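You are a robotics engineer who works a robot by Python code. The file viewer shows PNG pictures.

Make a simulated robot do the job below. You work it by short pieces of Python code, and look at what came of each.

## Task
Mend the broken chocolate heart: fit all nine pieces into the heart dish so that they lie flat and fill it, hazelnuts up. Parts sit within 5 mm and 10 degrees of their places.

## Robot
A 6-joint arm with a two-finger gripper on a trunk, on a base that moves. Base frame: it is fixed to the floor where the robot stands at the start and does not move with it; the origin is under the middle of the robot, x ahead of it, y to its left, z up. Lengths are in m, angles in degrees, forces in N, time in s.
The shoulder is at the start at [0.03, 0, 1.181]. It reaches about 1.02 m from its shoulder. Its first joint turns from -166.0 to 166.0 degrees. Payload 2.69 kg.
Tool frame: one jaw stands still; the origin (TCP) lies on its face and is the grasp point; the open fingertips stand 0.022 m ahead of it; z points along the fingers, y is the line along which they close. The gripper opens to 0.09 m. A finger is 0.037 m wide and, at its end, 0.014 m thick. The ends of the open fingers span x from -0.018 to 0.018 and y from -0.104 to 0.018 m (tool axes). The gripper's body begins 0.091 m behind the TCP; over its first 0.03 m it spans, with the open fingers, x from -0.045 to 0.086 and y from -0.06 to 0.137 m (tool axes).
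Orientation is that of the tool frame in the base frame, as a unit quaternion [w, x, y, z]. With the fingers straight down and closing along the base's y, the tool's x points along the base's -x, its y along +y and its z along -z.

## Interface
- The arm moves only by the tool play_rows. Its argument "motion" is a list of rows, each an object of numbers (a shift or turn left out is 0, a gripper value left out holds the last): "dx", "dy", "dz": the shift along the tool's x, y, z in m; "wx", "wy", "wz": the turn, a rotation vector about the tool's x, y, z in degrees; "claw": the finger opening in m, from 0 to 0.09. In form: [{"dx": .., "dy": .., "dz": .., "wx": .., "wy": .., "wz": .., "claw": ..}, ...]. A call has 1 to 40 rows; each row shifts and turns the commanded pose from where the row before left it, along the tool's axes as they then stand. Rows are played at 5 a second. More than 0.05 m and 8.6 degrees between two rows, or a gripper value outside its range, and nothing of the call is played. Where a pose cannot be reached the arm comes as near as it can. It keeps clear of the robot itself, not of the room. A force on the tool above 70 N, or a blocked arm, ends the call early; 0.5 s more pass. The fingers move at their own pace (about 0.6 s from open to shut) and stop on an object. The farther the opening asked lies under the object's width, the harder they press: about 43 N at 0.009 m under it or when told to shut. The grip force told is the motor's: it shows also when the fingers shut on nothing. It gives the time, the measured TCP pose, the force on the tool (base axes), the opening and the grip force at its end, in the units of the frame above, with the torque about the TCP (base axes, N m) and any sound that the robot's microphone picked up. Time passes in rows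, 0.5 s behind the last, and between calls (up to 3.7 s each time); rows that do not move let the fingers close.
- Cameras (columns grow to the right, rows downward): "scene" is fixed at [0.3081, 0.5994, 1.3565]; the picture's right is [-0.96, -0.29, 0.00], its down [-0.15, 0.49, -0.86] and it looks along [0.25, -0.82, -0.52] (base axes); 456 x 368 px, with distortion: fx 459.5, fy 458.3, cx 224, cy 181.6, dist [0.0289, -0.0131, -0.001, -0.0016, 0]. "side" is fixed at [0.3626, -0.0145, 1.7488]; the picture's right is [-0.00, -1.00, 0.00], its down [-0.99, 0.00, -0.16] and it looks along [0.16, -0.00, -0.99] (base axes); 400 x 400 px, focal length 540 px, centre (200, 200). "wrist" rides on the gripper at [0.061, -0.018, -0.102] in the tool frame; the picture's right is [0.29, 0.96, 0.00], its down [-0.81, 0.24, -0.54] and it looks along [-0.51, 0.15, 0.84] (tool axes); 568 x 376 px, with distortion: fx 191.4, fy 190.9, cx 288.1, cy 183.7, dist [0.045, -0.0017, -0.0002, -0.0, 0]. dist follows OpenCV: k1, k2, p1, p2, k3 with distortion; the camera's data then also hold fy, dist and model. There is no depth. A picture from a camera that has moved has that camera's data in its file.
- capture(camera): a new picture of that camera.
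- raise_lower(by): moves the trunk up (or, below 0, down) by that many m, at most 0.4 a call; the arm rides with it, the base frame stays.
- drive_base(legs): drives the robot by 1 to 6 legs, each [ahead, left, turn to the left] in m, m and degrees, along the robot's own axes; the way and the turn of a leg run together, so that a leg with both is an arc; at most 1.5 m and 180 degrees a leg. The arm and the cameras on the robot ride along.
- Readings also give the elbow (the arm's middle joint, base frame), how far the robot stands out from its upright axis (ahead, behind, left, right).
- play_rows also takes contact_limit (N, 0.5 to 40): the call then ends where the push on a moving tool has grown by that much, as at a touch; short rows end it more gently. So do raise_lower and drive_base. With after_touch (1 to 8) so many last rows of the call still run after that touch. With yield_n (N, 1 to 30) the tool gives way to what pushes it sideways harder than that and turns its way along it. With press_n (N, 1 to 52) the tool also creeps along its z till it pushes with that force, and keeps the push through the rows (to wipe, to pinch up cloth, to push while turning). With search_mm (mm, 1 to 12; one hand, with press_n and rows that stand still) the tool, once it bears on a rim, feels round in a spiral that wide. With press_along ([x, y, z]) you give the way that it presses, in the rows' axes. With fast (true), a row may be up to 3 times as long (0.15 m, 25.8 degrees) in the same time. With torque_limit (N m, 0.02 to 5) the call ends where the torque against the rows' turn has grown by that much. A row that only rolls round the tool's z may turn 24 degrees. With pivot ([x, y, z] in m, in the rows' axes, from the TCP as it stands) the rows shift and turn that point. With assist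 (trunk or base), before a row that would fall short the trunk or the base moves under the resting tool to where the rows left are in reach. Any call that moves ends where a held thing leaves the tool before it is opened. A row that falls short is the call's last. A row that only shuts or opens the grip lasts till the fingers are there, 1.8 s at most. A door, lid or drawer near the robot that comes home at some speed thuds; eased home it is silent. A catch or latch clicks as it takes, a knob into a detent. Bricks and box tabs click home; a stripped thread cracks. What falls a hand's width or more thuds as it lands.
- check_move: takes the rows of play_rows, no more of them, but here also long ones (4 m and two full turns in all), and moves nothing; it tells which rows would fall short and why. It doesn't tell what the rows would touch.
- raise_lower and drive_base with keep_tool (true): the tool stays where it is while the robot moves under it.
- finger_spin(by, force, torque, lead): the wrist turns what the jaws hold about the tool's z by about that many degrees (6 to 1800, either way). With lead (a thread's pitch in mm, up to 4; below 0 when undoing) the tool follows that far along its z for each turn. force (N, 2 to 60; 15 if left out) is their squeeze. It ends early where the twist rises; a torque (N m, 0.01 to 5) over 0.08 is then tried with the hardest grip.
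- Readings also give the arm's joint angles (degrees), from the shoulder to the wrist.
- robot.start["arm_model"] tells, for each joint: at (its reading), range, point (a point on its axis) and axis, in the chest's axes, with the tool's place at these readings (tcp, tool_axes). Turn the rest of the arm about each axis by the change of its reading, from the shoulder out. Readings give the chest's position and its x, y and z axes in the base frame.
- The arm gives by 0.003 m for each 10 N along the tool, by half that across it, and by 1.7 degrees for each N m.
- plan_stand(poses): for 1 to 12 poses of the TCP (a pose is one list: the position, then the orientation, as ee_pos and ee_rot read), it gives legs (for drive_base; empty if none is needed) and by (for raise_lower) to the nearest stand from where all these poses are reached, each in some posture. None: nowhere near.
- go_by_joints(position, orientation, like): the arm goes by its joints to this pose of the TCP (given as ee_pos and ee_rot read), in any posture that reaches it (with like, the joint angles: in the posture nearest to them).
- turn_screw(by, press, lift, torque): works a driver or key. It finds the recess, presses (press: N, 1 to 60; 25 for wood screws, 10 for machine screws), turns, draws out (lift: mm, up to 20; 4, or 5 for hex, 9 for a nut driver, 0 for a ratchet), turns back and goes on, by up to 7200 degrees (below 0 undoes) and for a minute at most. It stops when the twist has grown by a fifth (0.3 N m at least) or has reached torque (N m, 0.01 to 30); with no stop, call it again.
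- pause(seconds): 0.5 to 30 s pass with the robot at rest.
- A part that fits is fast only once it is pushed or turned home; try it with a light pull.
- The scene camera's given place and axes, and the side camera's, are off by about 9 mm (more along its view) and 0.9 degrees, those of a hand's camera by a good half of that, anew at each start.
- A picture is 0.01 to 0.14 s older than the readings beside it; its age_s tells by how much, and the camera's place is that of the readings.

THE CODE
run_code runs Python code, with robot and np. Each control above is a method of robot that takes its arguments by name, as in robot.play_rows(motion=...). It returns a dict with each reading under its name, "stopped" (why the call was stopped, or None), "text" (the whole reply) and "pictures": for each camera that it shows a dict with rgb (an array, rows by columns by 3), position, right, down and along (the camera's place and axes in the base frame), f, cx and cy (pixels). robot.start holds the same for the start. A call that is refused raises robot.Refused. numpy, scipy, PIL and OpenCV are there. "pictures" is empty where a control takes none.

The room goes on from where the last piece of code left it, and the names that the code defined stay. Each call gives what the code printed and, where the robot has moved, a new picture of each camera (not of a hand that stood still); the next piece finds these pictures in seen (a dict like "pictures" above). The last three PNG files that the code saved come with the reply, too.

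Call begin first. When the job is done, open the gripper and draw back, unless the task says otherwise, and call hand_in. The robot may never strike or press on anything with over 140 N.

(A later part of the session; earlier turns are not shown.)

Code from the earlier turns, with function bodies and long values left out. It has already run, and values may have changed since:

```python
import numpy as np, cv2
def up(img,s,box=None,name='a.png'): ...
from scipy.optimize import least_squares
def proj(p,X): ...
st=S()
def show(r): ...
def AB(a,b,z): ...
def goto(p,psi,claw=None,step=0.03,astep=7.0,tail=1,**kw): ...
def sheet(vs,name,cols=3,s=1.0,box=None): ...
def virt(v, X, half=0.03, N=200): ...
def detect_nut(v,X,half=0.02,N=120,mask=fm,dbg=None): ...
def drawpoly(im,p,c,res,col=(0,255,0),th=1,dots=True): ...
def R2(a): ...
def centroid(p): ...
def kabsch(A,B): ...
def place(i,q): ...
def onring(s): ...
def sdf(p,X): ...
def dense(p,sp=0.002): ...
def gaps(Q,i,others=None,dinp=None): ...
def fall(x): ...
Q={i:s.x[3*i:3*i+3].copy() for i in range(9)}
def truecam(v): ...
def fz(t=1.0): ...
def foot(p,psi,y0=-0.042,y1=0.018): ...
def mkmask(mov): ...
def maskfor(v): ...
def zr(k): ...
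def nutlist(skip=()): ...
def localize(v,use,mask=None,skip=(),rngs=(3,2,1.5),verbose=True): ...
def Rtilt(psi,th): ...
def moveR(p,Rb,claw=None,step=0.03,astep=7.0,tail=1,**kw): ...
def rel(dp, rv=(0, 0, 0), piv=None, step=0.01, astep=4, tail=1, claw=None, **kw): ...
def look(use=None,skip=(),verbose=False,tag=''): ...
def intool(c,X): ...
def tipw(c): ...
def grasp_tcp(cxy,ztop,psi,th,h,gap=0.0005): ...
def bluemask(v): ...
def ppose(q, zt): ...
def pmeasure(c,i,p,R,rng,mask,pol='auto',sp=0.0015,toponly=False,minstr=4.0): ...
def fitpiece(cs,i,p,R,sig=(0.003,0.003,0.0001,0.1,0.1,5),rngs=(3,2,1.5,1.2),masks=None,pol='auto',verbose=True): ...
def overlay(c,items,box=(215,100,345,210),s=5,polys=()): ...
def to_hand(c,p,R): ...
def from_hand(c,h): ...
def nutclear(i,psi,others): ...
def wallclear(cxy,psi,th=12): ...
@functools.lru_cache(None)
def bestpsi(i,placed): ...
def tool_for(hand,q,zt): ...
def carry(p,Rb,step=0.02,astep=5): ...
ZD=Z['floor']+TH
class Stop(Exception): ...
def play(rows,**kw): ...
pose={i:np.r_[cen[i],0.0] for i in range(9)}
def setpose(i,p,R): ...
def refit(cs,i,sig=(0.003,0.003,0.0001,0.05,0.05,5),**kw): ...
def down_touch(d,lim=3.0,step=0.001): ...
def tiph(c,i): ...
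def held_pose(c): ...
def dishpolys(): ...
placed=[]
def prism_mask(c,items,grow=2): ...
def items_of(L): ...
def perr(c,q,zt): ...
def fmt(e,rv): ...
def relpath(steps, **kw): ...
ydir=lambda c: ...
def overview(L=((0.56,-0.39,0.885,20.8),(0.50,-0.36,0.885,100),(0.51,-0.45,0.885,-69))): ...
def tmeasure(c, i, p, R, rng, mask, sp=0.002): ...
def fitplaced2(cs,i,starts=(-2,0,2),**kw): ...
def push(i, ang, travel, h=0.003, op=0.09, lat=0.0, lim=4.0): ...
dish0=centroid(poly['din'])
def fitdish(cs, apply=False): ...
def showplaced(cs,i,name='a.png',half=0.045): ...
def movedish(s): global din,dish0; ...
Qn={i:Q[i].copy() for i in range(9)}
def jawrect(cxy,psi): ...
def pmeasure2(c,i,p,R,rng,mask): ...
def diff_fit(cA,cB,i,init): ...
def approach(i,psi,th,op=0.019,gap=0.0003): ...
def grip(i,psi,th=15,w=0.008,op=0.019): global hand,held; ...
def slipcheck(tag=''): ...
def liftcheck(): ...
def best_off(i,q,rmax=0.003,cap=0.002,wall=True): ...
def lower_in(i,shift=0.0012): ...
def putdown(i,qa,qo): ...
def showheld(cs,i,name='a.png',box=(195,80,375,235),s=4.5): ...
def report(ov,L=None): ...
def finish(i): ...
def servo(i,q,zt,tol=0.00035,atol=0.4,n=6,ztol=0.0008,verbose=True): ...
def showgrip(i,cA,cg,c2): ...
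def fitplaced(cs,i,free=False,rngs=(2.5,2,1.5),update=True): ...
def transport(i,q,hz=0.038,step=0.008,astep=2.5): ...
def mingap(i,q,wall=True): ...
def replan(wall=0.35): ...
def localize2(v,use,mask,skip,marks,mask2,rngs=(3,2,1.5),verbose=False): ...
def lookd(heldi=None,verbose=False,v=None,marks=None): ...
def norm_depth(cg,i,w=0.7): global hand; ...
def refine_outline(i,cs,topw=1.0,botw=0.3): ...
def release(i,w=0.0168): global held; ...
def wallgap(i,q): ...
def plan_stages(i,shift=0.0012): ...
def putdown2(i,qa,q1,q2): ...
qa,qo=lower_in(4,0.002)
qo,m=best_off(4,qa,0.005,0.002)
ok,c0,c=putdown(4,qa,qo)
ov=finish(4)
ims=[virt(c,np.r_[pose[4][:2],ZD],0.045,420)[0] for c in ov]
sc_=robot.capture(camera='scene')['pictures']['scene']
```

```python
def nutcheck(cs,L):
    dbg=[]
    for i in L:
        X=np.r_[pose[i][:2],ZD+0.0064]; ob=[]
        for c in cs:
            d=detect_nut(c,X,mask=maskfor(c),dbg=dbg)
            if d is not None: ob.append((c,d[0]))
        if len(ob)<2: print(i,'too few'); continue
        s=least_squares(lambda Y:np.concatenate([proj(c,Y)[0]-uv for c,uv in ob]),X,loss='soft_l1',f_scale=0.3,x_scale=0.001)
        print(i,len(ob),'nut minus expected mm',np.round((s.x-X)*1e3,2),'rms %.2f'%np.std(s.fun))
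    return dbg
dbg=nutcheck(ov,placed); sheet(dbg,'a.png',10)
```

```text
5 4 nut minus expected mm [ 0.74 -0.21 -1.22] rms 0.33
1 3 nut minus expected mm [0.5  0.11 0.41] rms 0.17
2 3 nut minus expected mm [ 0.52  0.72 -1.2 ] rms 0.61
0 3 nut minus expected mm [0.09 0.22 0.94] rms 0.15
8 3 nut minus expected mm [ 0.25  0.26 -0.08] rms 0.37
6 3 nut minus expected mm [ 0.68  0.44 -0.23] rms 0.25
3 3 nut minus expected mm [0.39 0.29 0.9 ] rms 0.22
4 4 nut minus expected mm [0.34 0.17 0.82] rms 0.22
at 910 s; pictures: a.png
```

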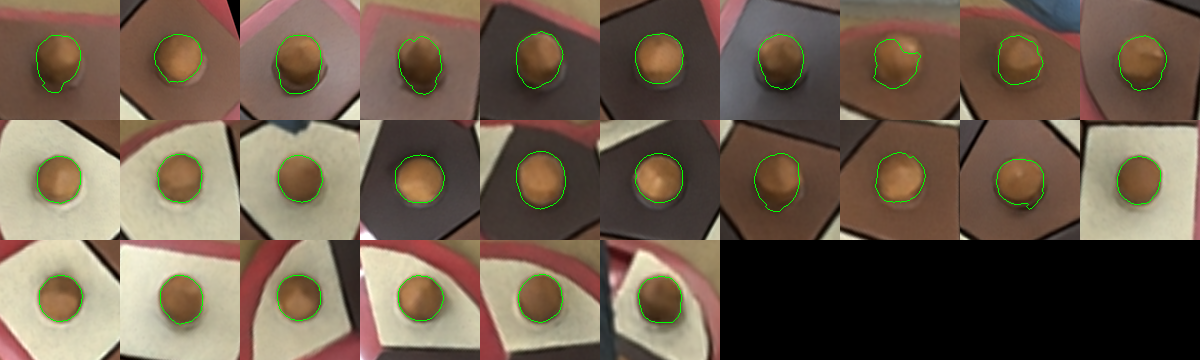

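```python
print([ (ps,round(1e3*nutclear(7,ps+Q[7][2],placed),1)) for ps in range(-100,-75,4)])
goto(AB(0.52,-0.25,0.90),20,claw=0.019)
cA,cg=grip(7,-88); norm_depth(cg,7); c1,c2=liftcheck(); showgrip(7,cA,cg,c2)
```

```text
[(-100, np.float64(9.3)), (-96, np.float64(9.7)), (-92, np.float64(10.5)), (-88, np.float64(9.6)), (-84, np.float64(8.2)), (-80, np.float64(6.6)), (-76, np.float64(4.9))]
pos [0.5425 0.1579 0.8635] yaw -87.96 zax [ 0.2634  0.0103 -0.9646] F [0.1, 0.4, -0.2] w 0.0185 g 0.1 J [-19.0, 27.5, 0.0, 116.6, -11.9, 21.5, 117.4] stop None
piece 7 n 56 edges [ 4 23  5  8  0  0 16  0] mad 0.09 shift mm [ 0.15 -1.54  0.  ] deg [-0.    0.    0.17] sd [0.13 0.09 0.1 ] [0.05 0.05 0.41]
approach err mm [-0.26 -0.33 -0.41]
  touch: stopped in row 7: 
touched True tip h 1.75
  touch: stopped in row 4: 
touched True tip h 1.13 [ 0.2 -1.   1. ]
tip h 1.26 w 0.013 g 25.1 F [ 1.1 -0.3  1.1]
piece 7 n 43 edges [ 0 23  5  3  0  0 12  0] mad 0.18 shift mm [ 1.44 -1.04  0.03] deg [-0.   -0.    0.76] sd [0.17 0.09 0.1 ] [0.05 0.05 0.43]
  diff fit n [0 0 1 2 0 0 0 0] mad 0.03 moved [-0.67 -1.99  0.08]  abs fit moved [ 1.44 -1.04  0.76]
in hand mm [ -2.4727 -10.4449  23.7101]
in hand mm [ -2.3337 -10.4647  23.4454]
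lift w 0.013 g 24.7 piece 7 n 44 edges [ 0 23  5  3  0  0 13  0] mad 0.08 shift mm [0.94 0.73 0.32] deg [-1.25  1.17  0.02] sd [0.34 0.2  0.82] [1.39 1.88 0.56]
wiggle w 0.013 g 24.6 piece 7 n 44 edges [ 0 23  5  3  0  0 13  0] mad 0.09 shift mm [0.94 0.73 0.35] deg [-1.29  1.47 -0.22] sd [0.34 0.2  0.83] [1.39 1.9  0.58]
at 933 s; pictures: scene, wrist, side, a.png
```

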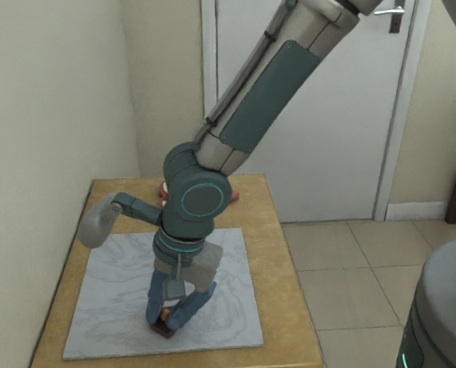

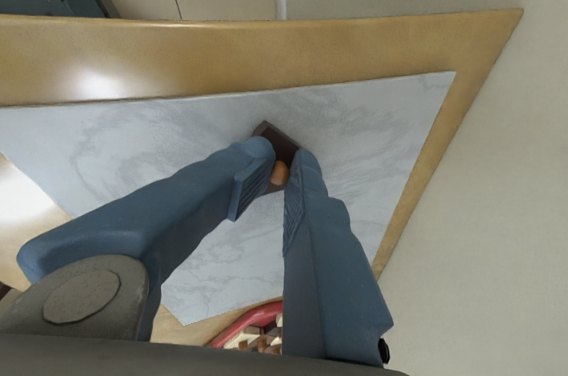

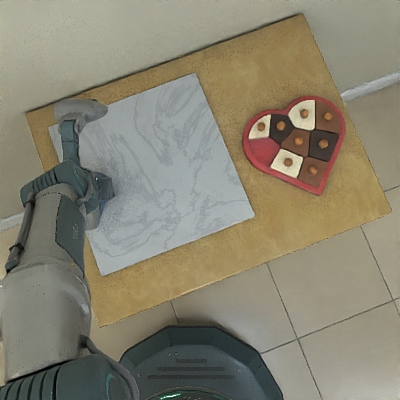

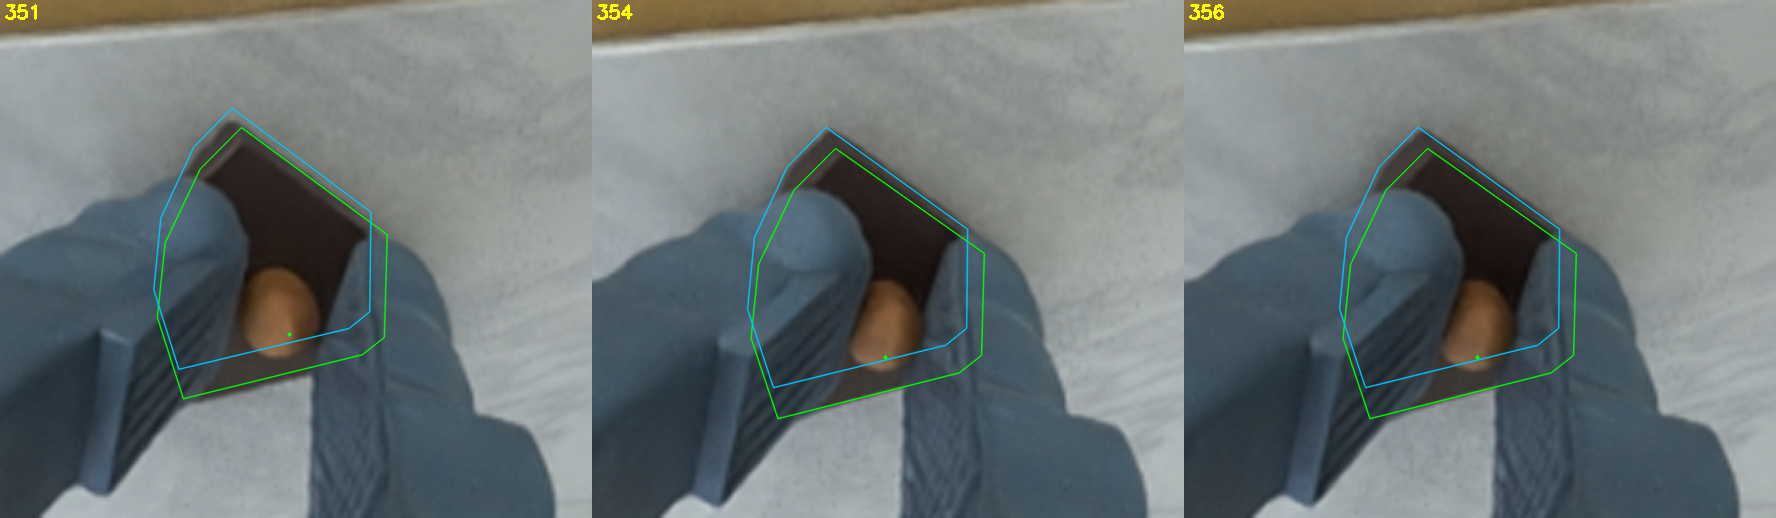

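```python
p,R=fitpiece(cg,7,*ppose(pose[7]+[0.00144,-0.00104,0.76],zr(7)[0]),sig=(0.002,0.002,0.0001,0.05,0.05,2))
hand=to_hand(cg,p,R); print(hand[0]*1e3); norm_depth(cg,7)
for c in (c1,c2): fitpiece(c,7,*from_hand(c,hand),sig=(.002,.002,.0002,.2,.2,3))
rel([0,0,0.012],step=0.004); c3=look(skip=placed+[7],verbose=True)
pf=fitpiece(c3,7,*from_hand(c3,hand),sig=(.002,.002,.0002,.2,.2,3))
b=(225,100,335,210); sheet([overlay(c,[(7,*held_pose(c))],s=5.5,box=b) for c in (cg,c2,c3)],'a.png',3)
qa,q1,q2=plan_stages(7)
```

```text
piece 7 n 43 edges [ 0 23  5  3  0  0 12  0] mad 0.18 shift mm [0.02 0.   0.03] deg [-0.   -0.    0.08] sd [0.17 0.09 0.1 ] [0.05 0.05 0.43]
[-2.0334 -9.3841 23.9599]
in hand mm [-1.8953 -9.4061 23.6946]
piece 7 n 43 edges [ 0 23  5  3  0  0 12  0] mad 0.16 shift mm [-0.1 -0.   0.1] deg [-0.06 -0.01 -0.18] sd [0.18 0.11 0.18] [0.19 0.2  0.43]
piece 7 n 44 edges [ 0 23  5  3  0  0 13  0] mad 0.16 shift mm [-0.1  -0.01  0.1 ] deg [-0.06 -0.01 -0.25] sd [0.18 0.11 0.18] [0.19 0.2  0.45]
loc 357 n 43 mad 0.41 tcp [0.5447 0.1573 0.8553] yaw -87.95 zax [0.2603 0.0068] minus reading mm [-1.37 -0.84 -0.23]
piece 7 n 44 edges [ 0 23  5  3  0  0 13  0] mad 0.10 shift mm [-0.04 -0.17  0.05] deg [-0.04  0.   -0.37] sd [0.17 0.11 0.18] [0.19 0.2  0.45]
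aim [ 0.4682 -0.9967  0.    ] gap 0.58 lowering offset [ 0.2682 -1.1967  0.    ] gap 0.63
stage1 [-1.3318  1.2033  0.    ] 2.02 stage2 [ 0.6682 -1.3967  0.    ] pieces 0.53 wall 1.08
at 935 s; pictures: scene, wrist, side, a.png
```

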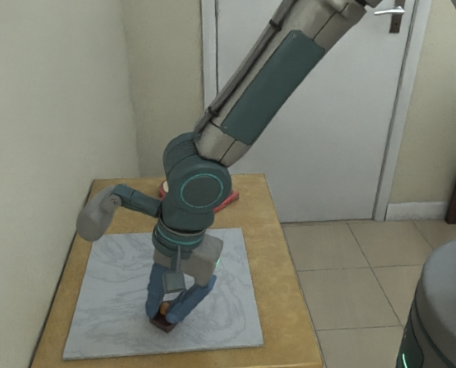

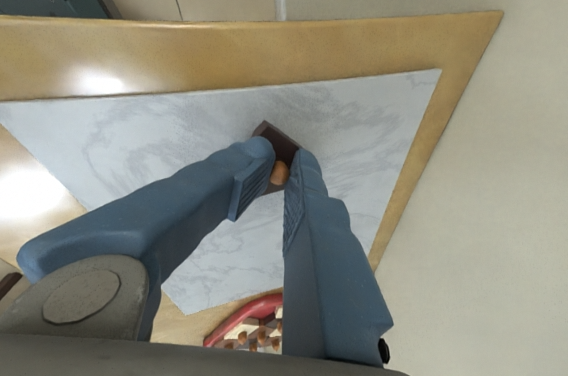

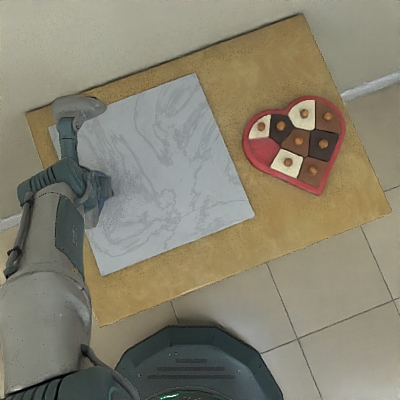

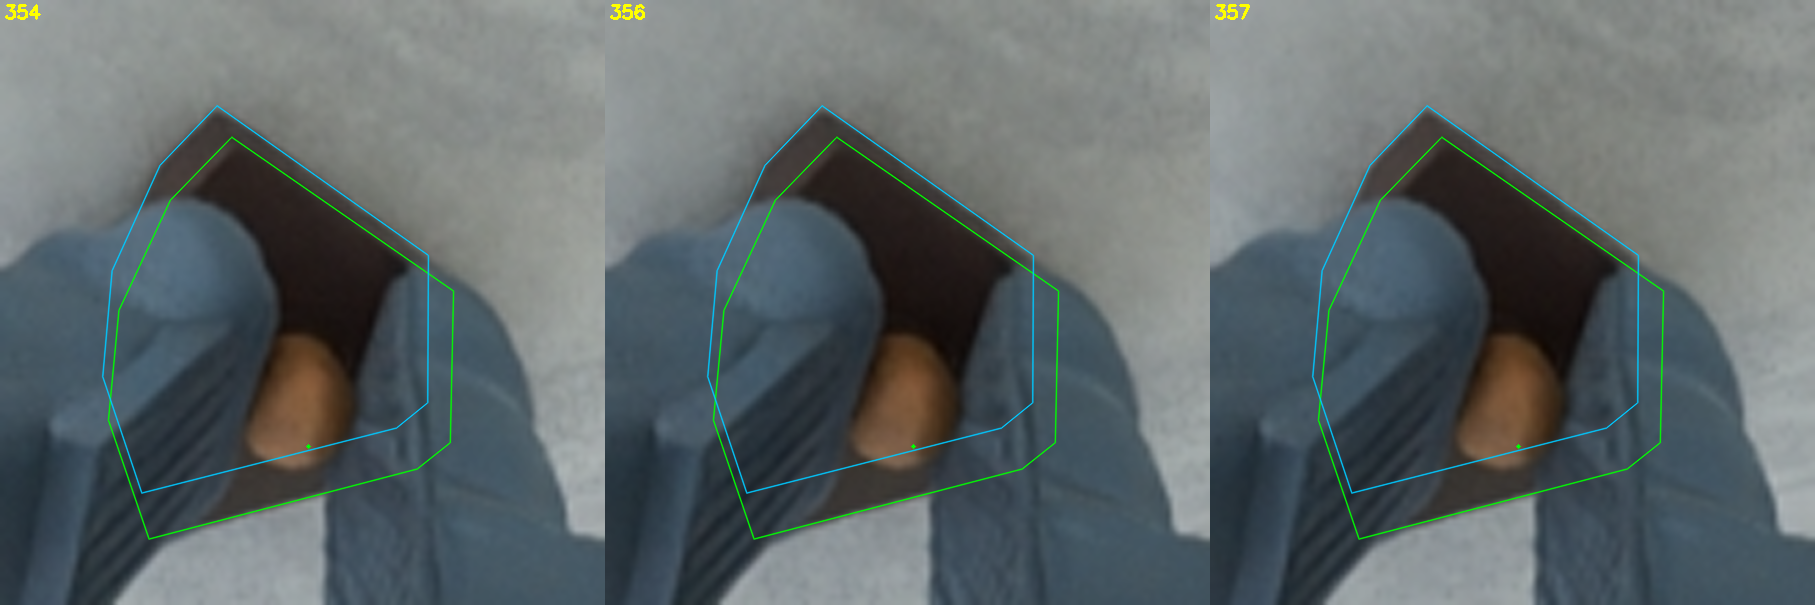

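```python
transport(7,q1)
ok,c0,c=putdown2(7,qa,q1,q2); print(ok); showheld([c0,c],7)
```

```text
pos [ 0.6156 -0.1398  0.8793] yaw -145.98 zax [ 0.1384 -0.2149 -0.9668] F [-0.2, 0.8, -0.9] w 0.013 g 24.9 J [9.0, 34.2, 0.0, 100.1, -18.6, 37.0, 151.1] stop None
   servo 0 err mm [  0.53  -0.54 -15.19] deg [-0.14 -0.14 -0.29] n 156 F [-0.4, -0.1, 0.8]
   servo 1 err mm [0.2  0.07 0.87] deg [-0.37  0.23  0.23] n 128 F [0.0, -0.8, -0.6]
   servo 0 err mm [ 0.15  0.06 -8.74] deg [-0.36  0.23  0.23] n 125 F [-0.6, 0.1, 0.0]
   servo 1 err mm [ 0.16  0.23 -0.39] deg [-0.32  0.23  0.29] n 101 F [-0.8, -0.1, -0.3]
stage 1 err mm [ 0.06 -0.77  0.03] deg [-0.32  0.11  0.35] [ 0.4 -0.3 -0.2] w 0.013
   servo 0 err mm [ 2.06 -3.38 -0.17] deg [-0.31  0.1   0.35] n 90 F [0.6, 0.7, -0.1]
   servo 1 err mm [-0.36  0.04 -0.06] deg [-0.36  0.03 -0.26] n 91 F [0.2, 0.6, -0.4]
   servo 2 err mm [0.24 0.55 0.13] deg [-0.34  0.06 -0.26] n 93 F [0.6, 0.4, 0.4]
   servo 3 err mm [-0.14 -0.14  0.02] deg [-0.36  0.04 -0.25] n 91 F [0.0, 0.1, -0.5]
stage 2 err mm [ 0.07 -0.38 -0.14] deg [-0.4   0.04 -0.19] [ 0.2  0.4 -0.8] w 0.013
   servo 0 err mm [-0.12  0.07 -0.56] deg [-0.41  0.04 -0.19] n 78 F [0.0, 0.5, -0.4]
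  touch: stopped in row 5: 
down True err mm [-0.02 -0.11 -0.36] deg [-0.29  0.06 -0.24] [ 1.1 -0.4  0.4] mad 0.21
True
at 964 s; pictures: scene, wrist, side, a.png
```

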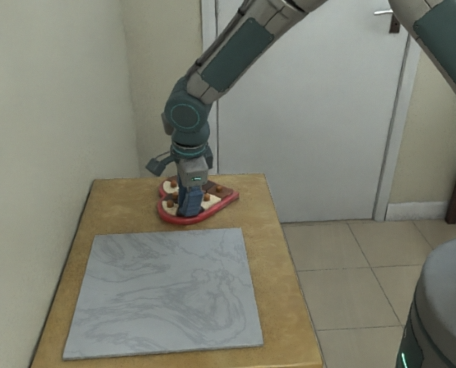

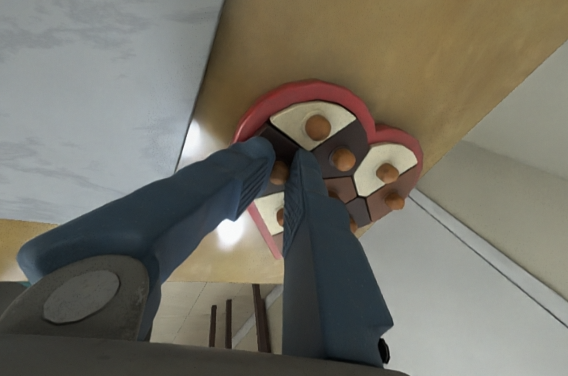

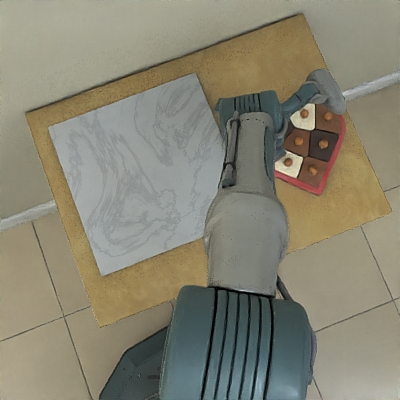

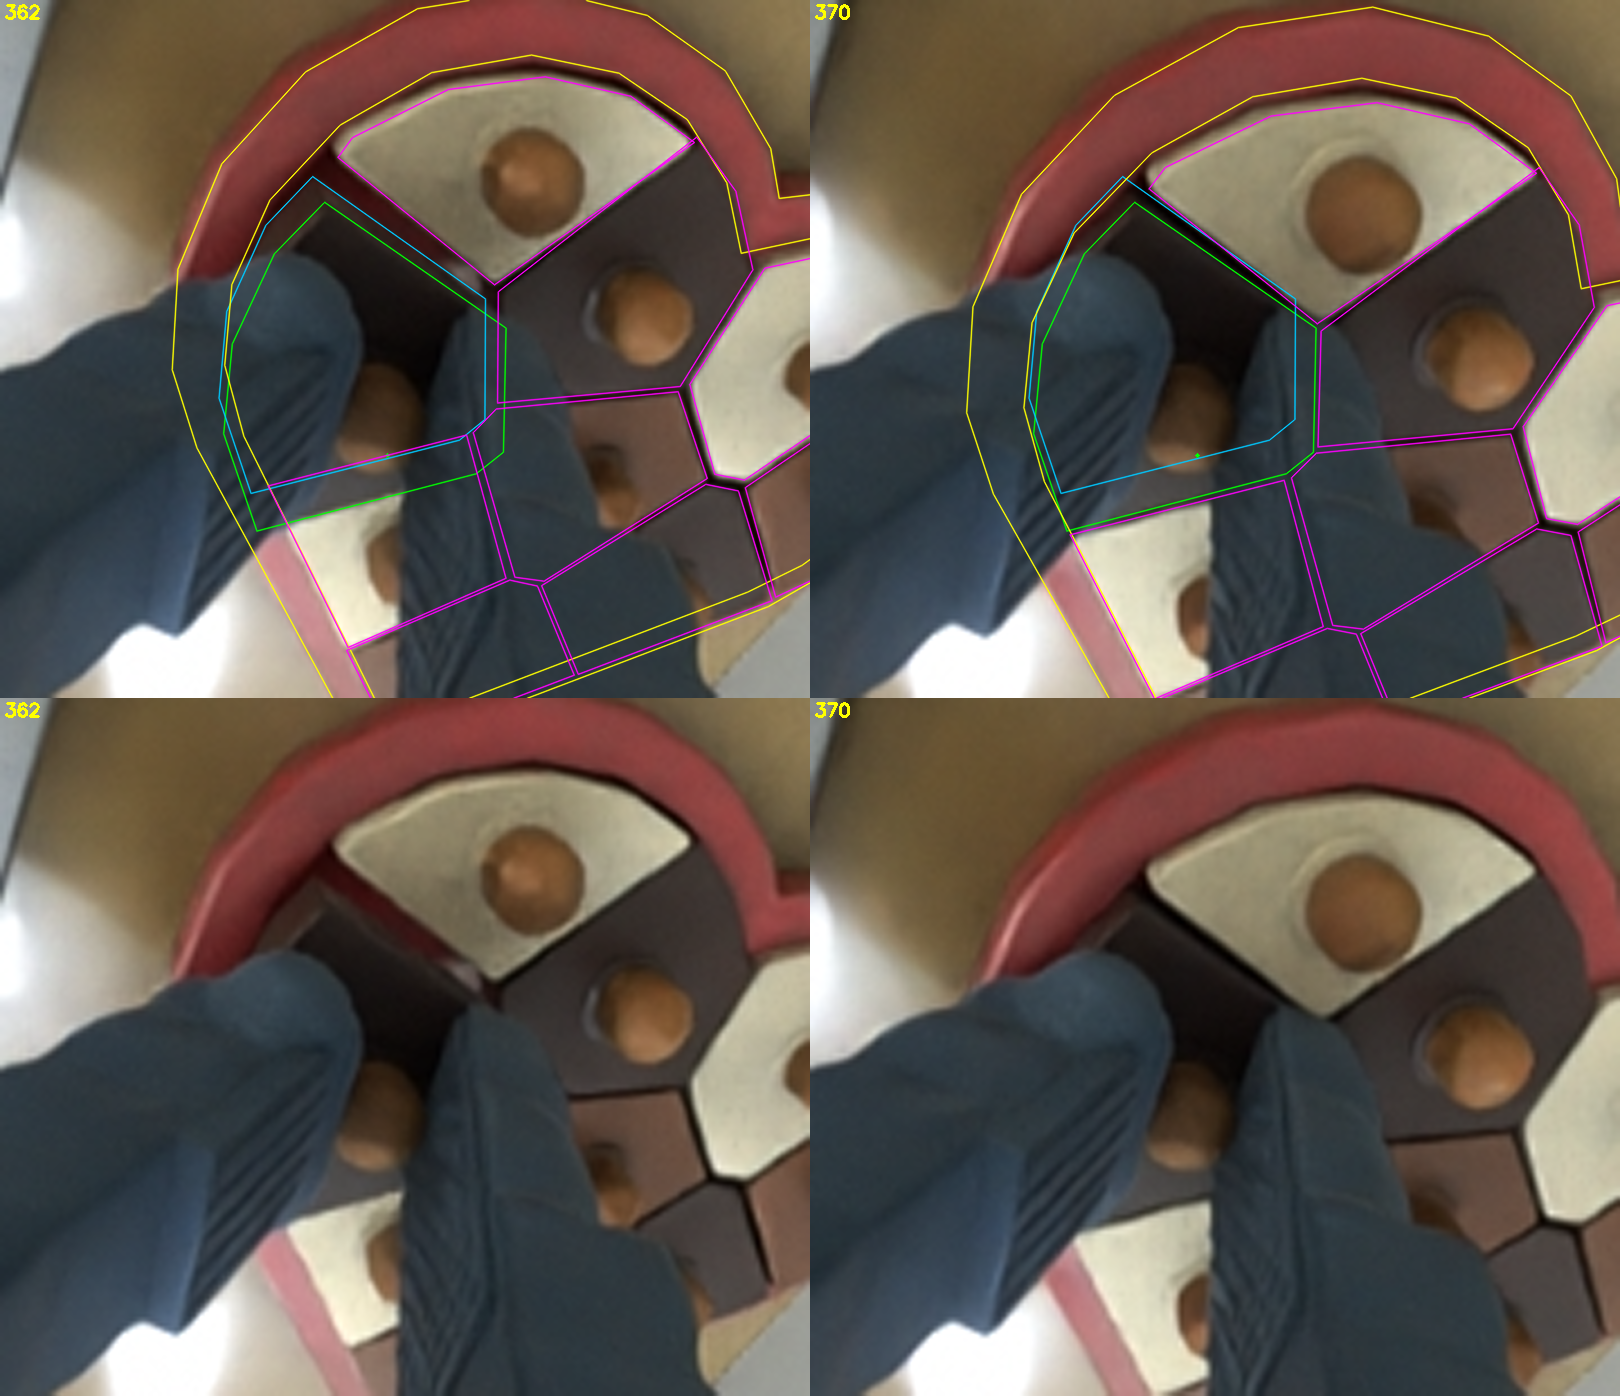

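```python
OV=((0.55,-0.39,0.885,-69),(0.52,-0.45,0.885,-69),(0.60,-0.42,0.885,20.8),(0.61,-0.36,0.885,20.8),(0.52,-0.36,0.885,20.8),(0.52,-0.32,0.885,100),(0.48,-0.37,0.885,110),(0.56,-0.42,0.885,110))
ov=finish(7)
print('against the even layout:')
for i in range(9):
    d=pose[i]-Qn[i]; v=np.linalg.norm(place(i,pose[i])-place(i,Qn[i]),axis=1).max()
    print(i,'%.1f mm'%(np.hypot(d[0],d[1])*1e3),'%.1f deg'%d[2],'worst corner %.1f mm'%(v*1e3))
dbg=nutcheck(ov,range(9))
```

```text
opened 0.0169 [-1.1 -0.9  0.8] 0.0
expected vs plan [-0.1719  0.052   0.2313]
loc 373 n 114 mad 0.18 tcp [ 0.6532 -0.171   0.8838] minus reading mm [ 0.47 -1.13 -0.76]
loc 374 n 109 mad 0.20 tcp [ 0.6461 -0.2367  0.8856] minus reading mm [ 0.36 -0.39  0.85]
loc 375 n 92 mad 0.24 tcp [ 0.7114 -0.1801  0.8846] minus reading mm [ 0.12 -0.52 -0.12]
loc 376 n 76 mad 0.19 tcp [ 0.6972 -0.1194  0.8861] minus reading mm [ 0.52 -0.83  0.24]
loc 377 n 91 mad 0.21 tcp [ 0.6146 -0.1531  0.8847] minus reading mm [ 0.24 -0.59  0.54]
loc 378 n 88 mad 0.18 tcp [ 0.5999 -0.1146  0.8859] minus reading mm [0.44 0.53 0.29]
loc 379 n 89 mad 0.14 tcp [ 0.5813 -0.1753  0.8855] minus reading mm [0.55 0.6  0.7 ]
loc 380 n 123 mad 0.21 tcp [ 0.672  -0.1929  0.885 ] minus reading mm [-0.13 -0.83 -0.35]
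dish shift mm/deg [-0.2   0.39  0.13]
dish pose updated
placed 5 n [104 113  51   2  11] mad 0.28 bias -0.29 sd [0.05 0.06 0.03] | vs plan [-0.06 -0.16] 0.01
placed 1 n [118  63   9  40  35] mad 0.19 bias -0.22 sd [0.05 0.05 0.03] | vs plan [0.03 0.09] 0.01
placed 2 n [31 10 23 17 13 23 20 25] mad 0.19 bias -0.11 sd [0.08 0.06 0.03] | vs plan [0.08 0.  ] -0.29
placed 0 n [24 25 18 18 25 31 19  9 96] mad 0.19 bias 0.50 sd [0.06 0.04 0.03] | vs plan [-0.01 -0.03] -0.02
placed 8 n [118  40  36  29  42  33] mad 0.36 bias -0.15 sd [0.05 0.05 0.03] | vs plan [0.01 0.13] 0.03
placed 6 n [31 72 10 66 10 73] mad 0.15 bias -0.18 sd [0.04 0.05 0.03] | vs plan [ 0.1  -0.05] 0.09
placed 3 n [ 60  69 100  90] mad 0.20 bias 0.19 sd [0.04 0.04 0.03] | vs plan [0.02 0.02] 0.02
placed 4 n [41 41 21 39  6 36 19] mad 0.14 bias 0.29 sd [0.06 0.08 0.03] | vs plan [ 0.32 -0.09] 0.07
placed 7 n [33 65 23 29 35 48 25  4] mad 0.31 bias -0.08 sd [0.06 0.08 0.03] | vs plan [ 1.94 -0.03] -3.40
  5 wall [0.   0.11] {1: 0.9, 6: 1.3, 3: 0.9}
  1 wall [-0.46 -0.01] {5: 0.9, 2: 1.1, 0: 2.9, 6: 0.7}
  2 wall [-0.12  0.42] {1: 1.1, 0: 2.2}
  0 wall [0.97 1.26] {1: 2.9, 2: 2.2, 8: 2.0, 6: 1.8}
  8 wall [0.78 1.01] {0: 2.0, 6: 1.3, 4: -0.6, 7: -0.1}
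  6 wall  {5: 1.3, 1: 0.7, 0: 1.8, 8: 1.3, 3: 1.5, 7: 1.2}
  3 wall [0.63 0.69] {5: 0.9, 6: 1.5, 7: 2.0}
  4 wall [0.92 1.65] {8: -0.7, 7: -0.2}
  7 wall [0.51 1.33] {8: -0.0, 6: 1.3, 3: 2.0, 4: -0.2}
against the even layout:
0 0.8 mm -1.6 deg worst corner 1.4 mm
1 1.6 mm -0.4 deg worst corner 1.8 mm
2 1.9 mm -1.8 deg worst corner 2.6 mm
3 1.2 mm -0.2 deg worst corner 1.3 mm
4 0.7 mm -2.8 deg worst corner 2.0 mm
5 1.4 mm -0.4 deg worst corner 1.6 mm
6 0.7 mm 0.5 deg worst corner 1.0 mm
7 1.4 mm -3.0 deg worst corner 2.7 mm
8 0.7 mm 0.1 deg worst corner 0.7 mm
0 6 nut minus expected mm [0.03 0.27 1.36] rms 0.22
1 5 nut minus expected mm [0.39 0.18 0.67] rms 0.18
2 4 nut minus expected mm [ 0.63  0.79 -1.03] rms 0.68
3 5 nut minus expected mm [0.23 0.37 1.19] rms 0.26
4 6 nut minus expected mm [0.26 0.27 1.1 ] rms 0.24
5 6 nut minus expected mm [ 0.92  0.29 -0.39] rms 0.38
6 6 nut minus expected mm [0.85 0.31 0.77] rms 0.58
7 5 nut minus expected mm [-0.91 -0.76  1.66] rms 0.39
8 5 nut minus expected mm [ 0.03 -0.07  1.64] rms 0.21
at 989 s; pictures: scene, wrist, side, b.png
```

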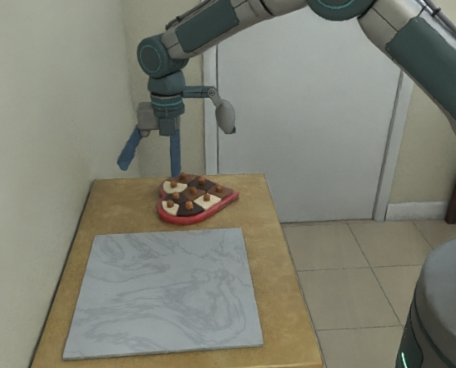

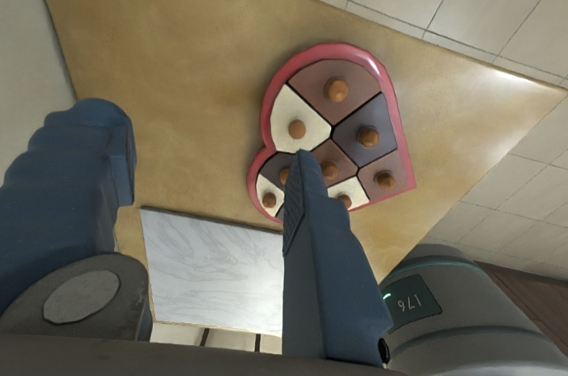

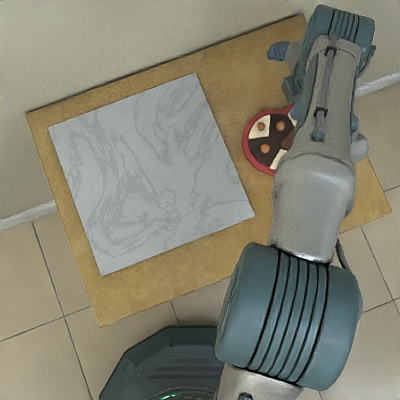

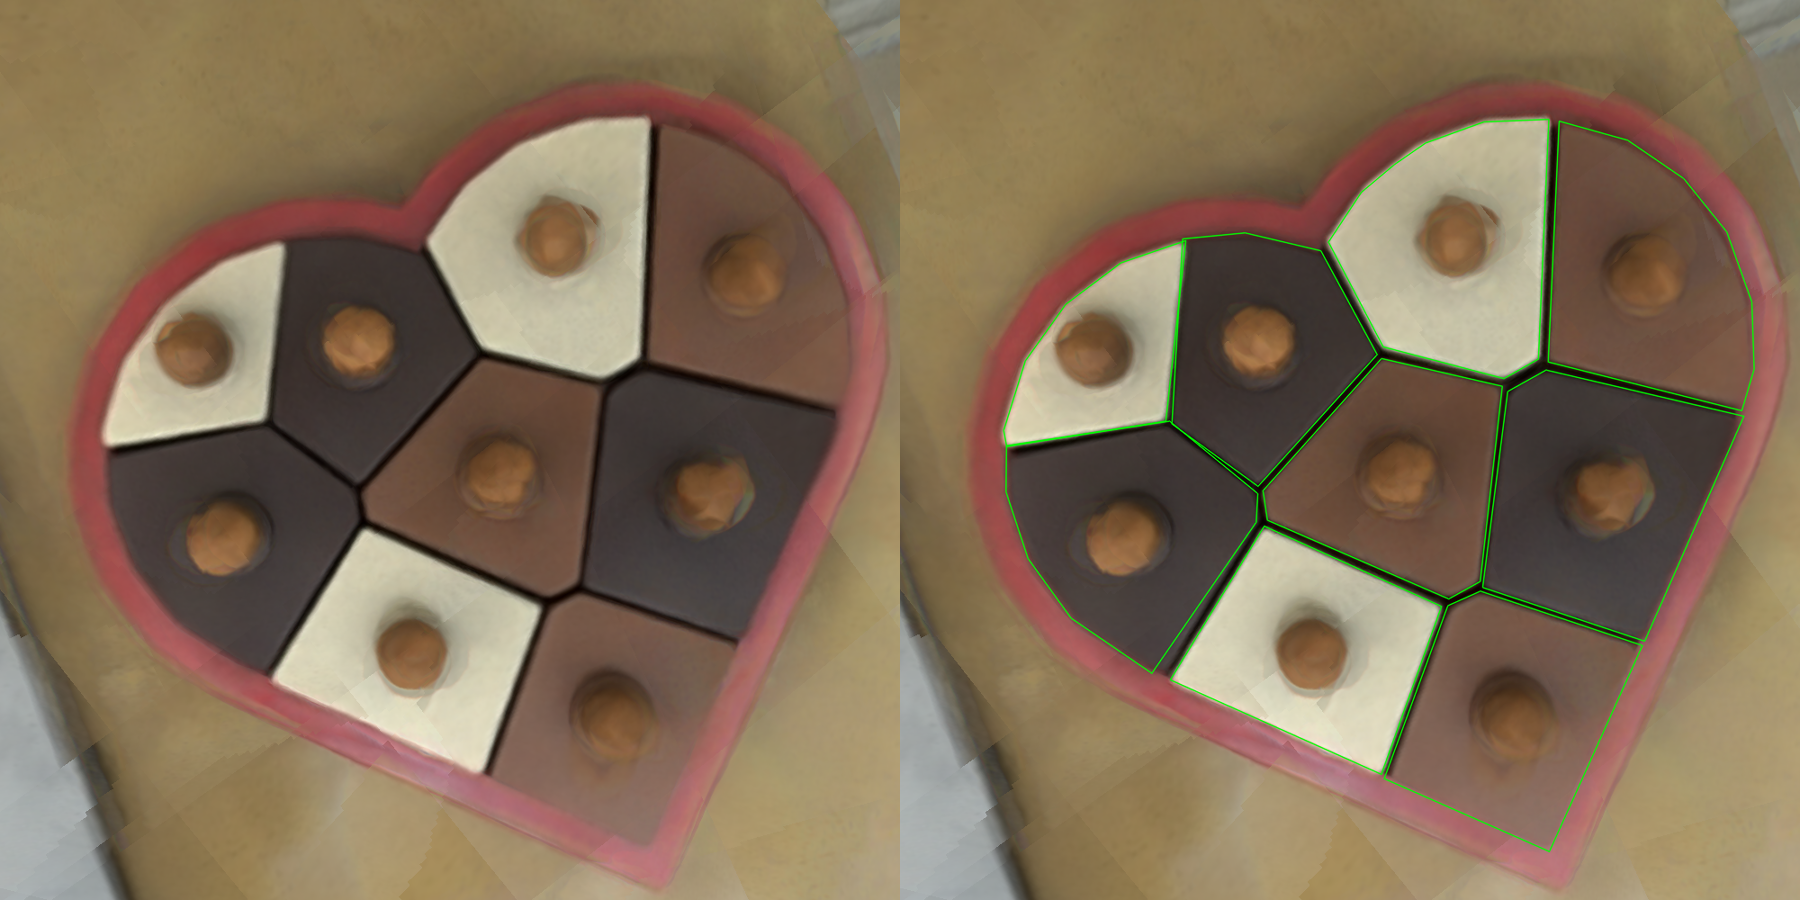

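```python
lv=[]
goto(AB(0.55,-0.25,0.90),20.8)
for a,b,z,ps in [(0.52,-0.26,0.85,-50),(0.50,-0.25,0.85,-90),(0.39,-0.37,0.86,20.8)]:
    goto(AB(a,b,0.89),ps); goto(AB(a,b,z),ps,step=0.01); lv.append(lookd(verbose=True)); rel([0,0,0.89-z])
goto(AB(0.40,-0.30,1.02),20.8)
goto(np.array([0.42,-0.36,1.05]),0); show(st.last)
X=np.r_[dish0,ZD]
ims=[virt(c,X,0.1,800)[0][150:650] for c in lv]
sc_=robot.capture(camera='scene')['pictures']['scene']; ims.append(cv2.resize(sc_['rgb'][168:228,150:246],(800,500),interpolation=cv2.INTER_CUBIC))
sheet(ims,'a.png',2)
sd_=robot.capture(camera='side')['pictures']['side']; up(sd_['rgb'],6,(230,85,360,205),'b.png')
```

```text
loc 381 n 54 mad 0.14 tcp [ 0.5776 -0.0584  0.8505] minus reading mm [0.03 0.38 0.58]
loc 382 n 65 mad 0.16 tcp [ 0.5559 -0.0573  0.8495] minus reading mm [-0.75 -0.1   0.17]
loc 383 n 41 mad 0.23 tcp [ 0.495  -0.2073  0.8614] minus reading mm [-1.11 -0.79 -0.57]
pos [ 0.4196 -0.3596  1.0506] yaw -0.11 zax [ 0.006   0.01   -0.9999] F [-0.4, -0.2, -0.5] w 0.0902 g 0.1 J [43.1, 18.9, 0.0, 94.7, 0.6, 66.3, -43.2] stop None
at 1014 s; pictures: scene, wrist, side, a.png, b.png
```

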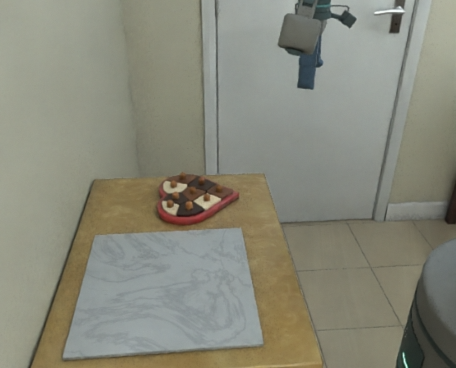

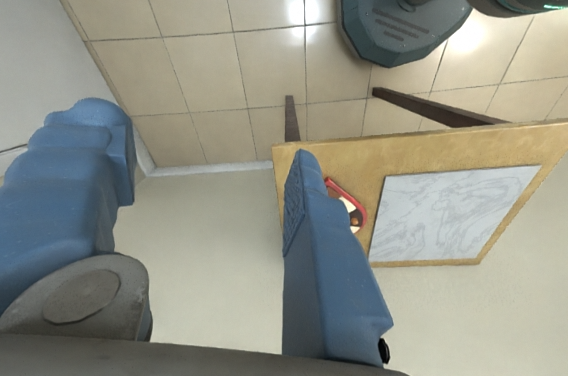

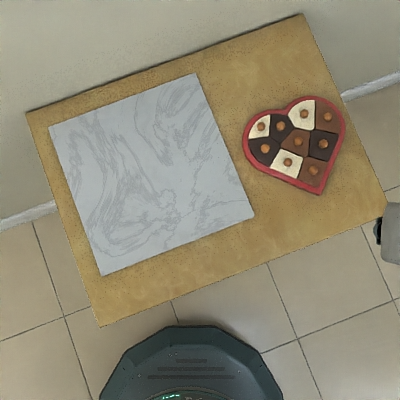

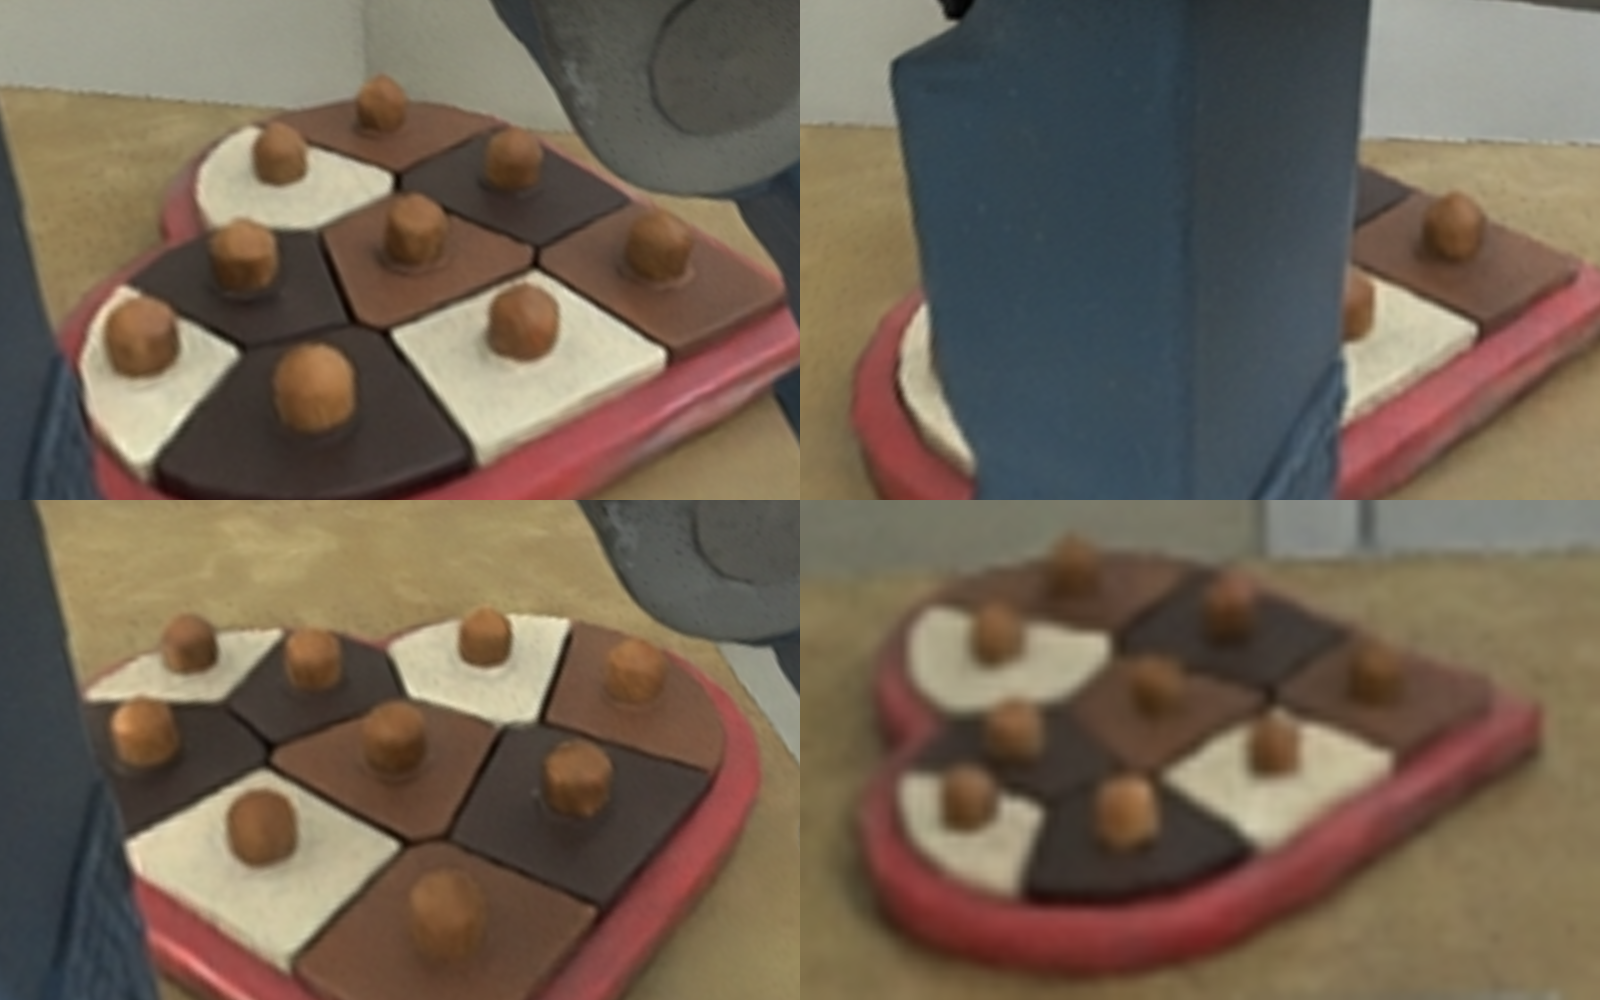

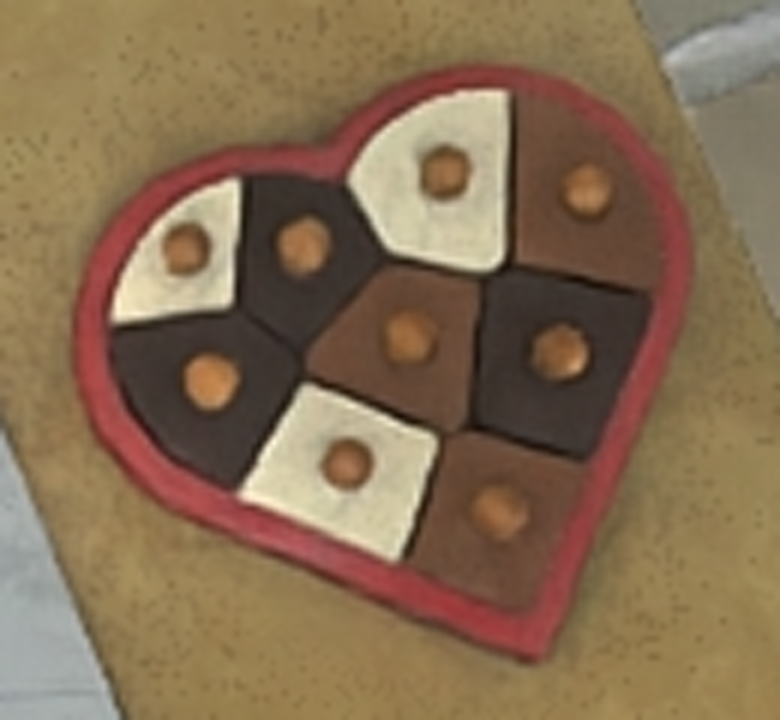

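Request:
hand_in()

```text
Handed in.
```

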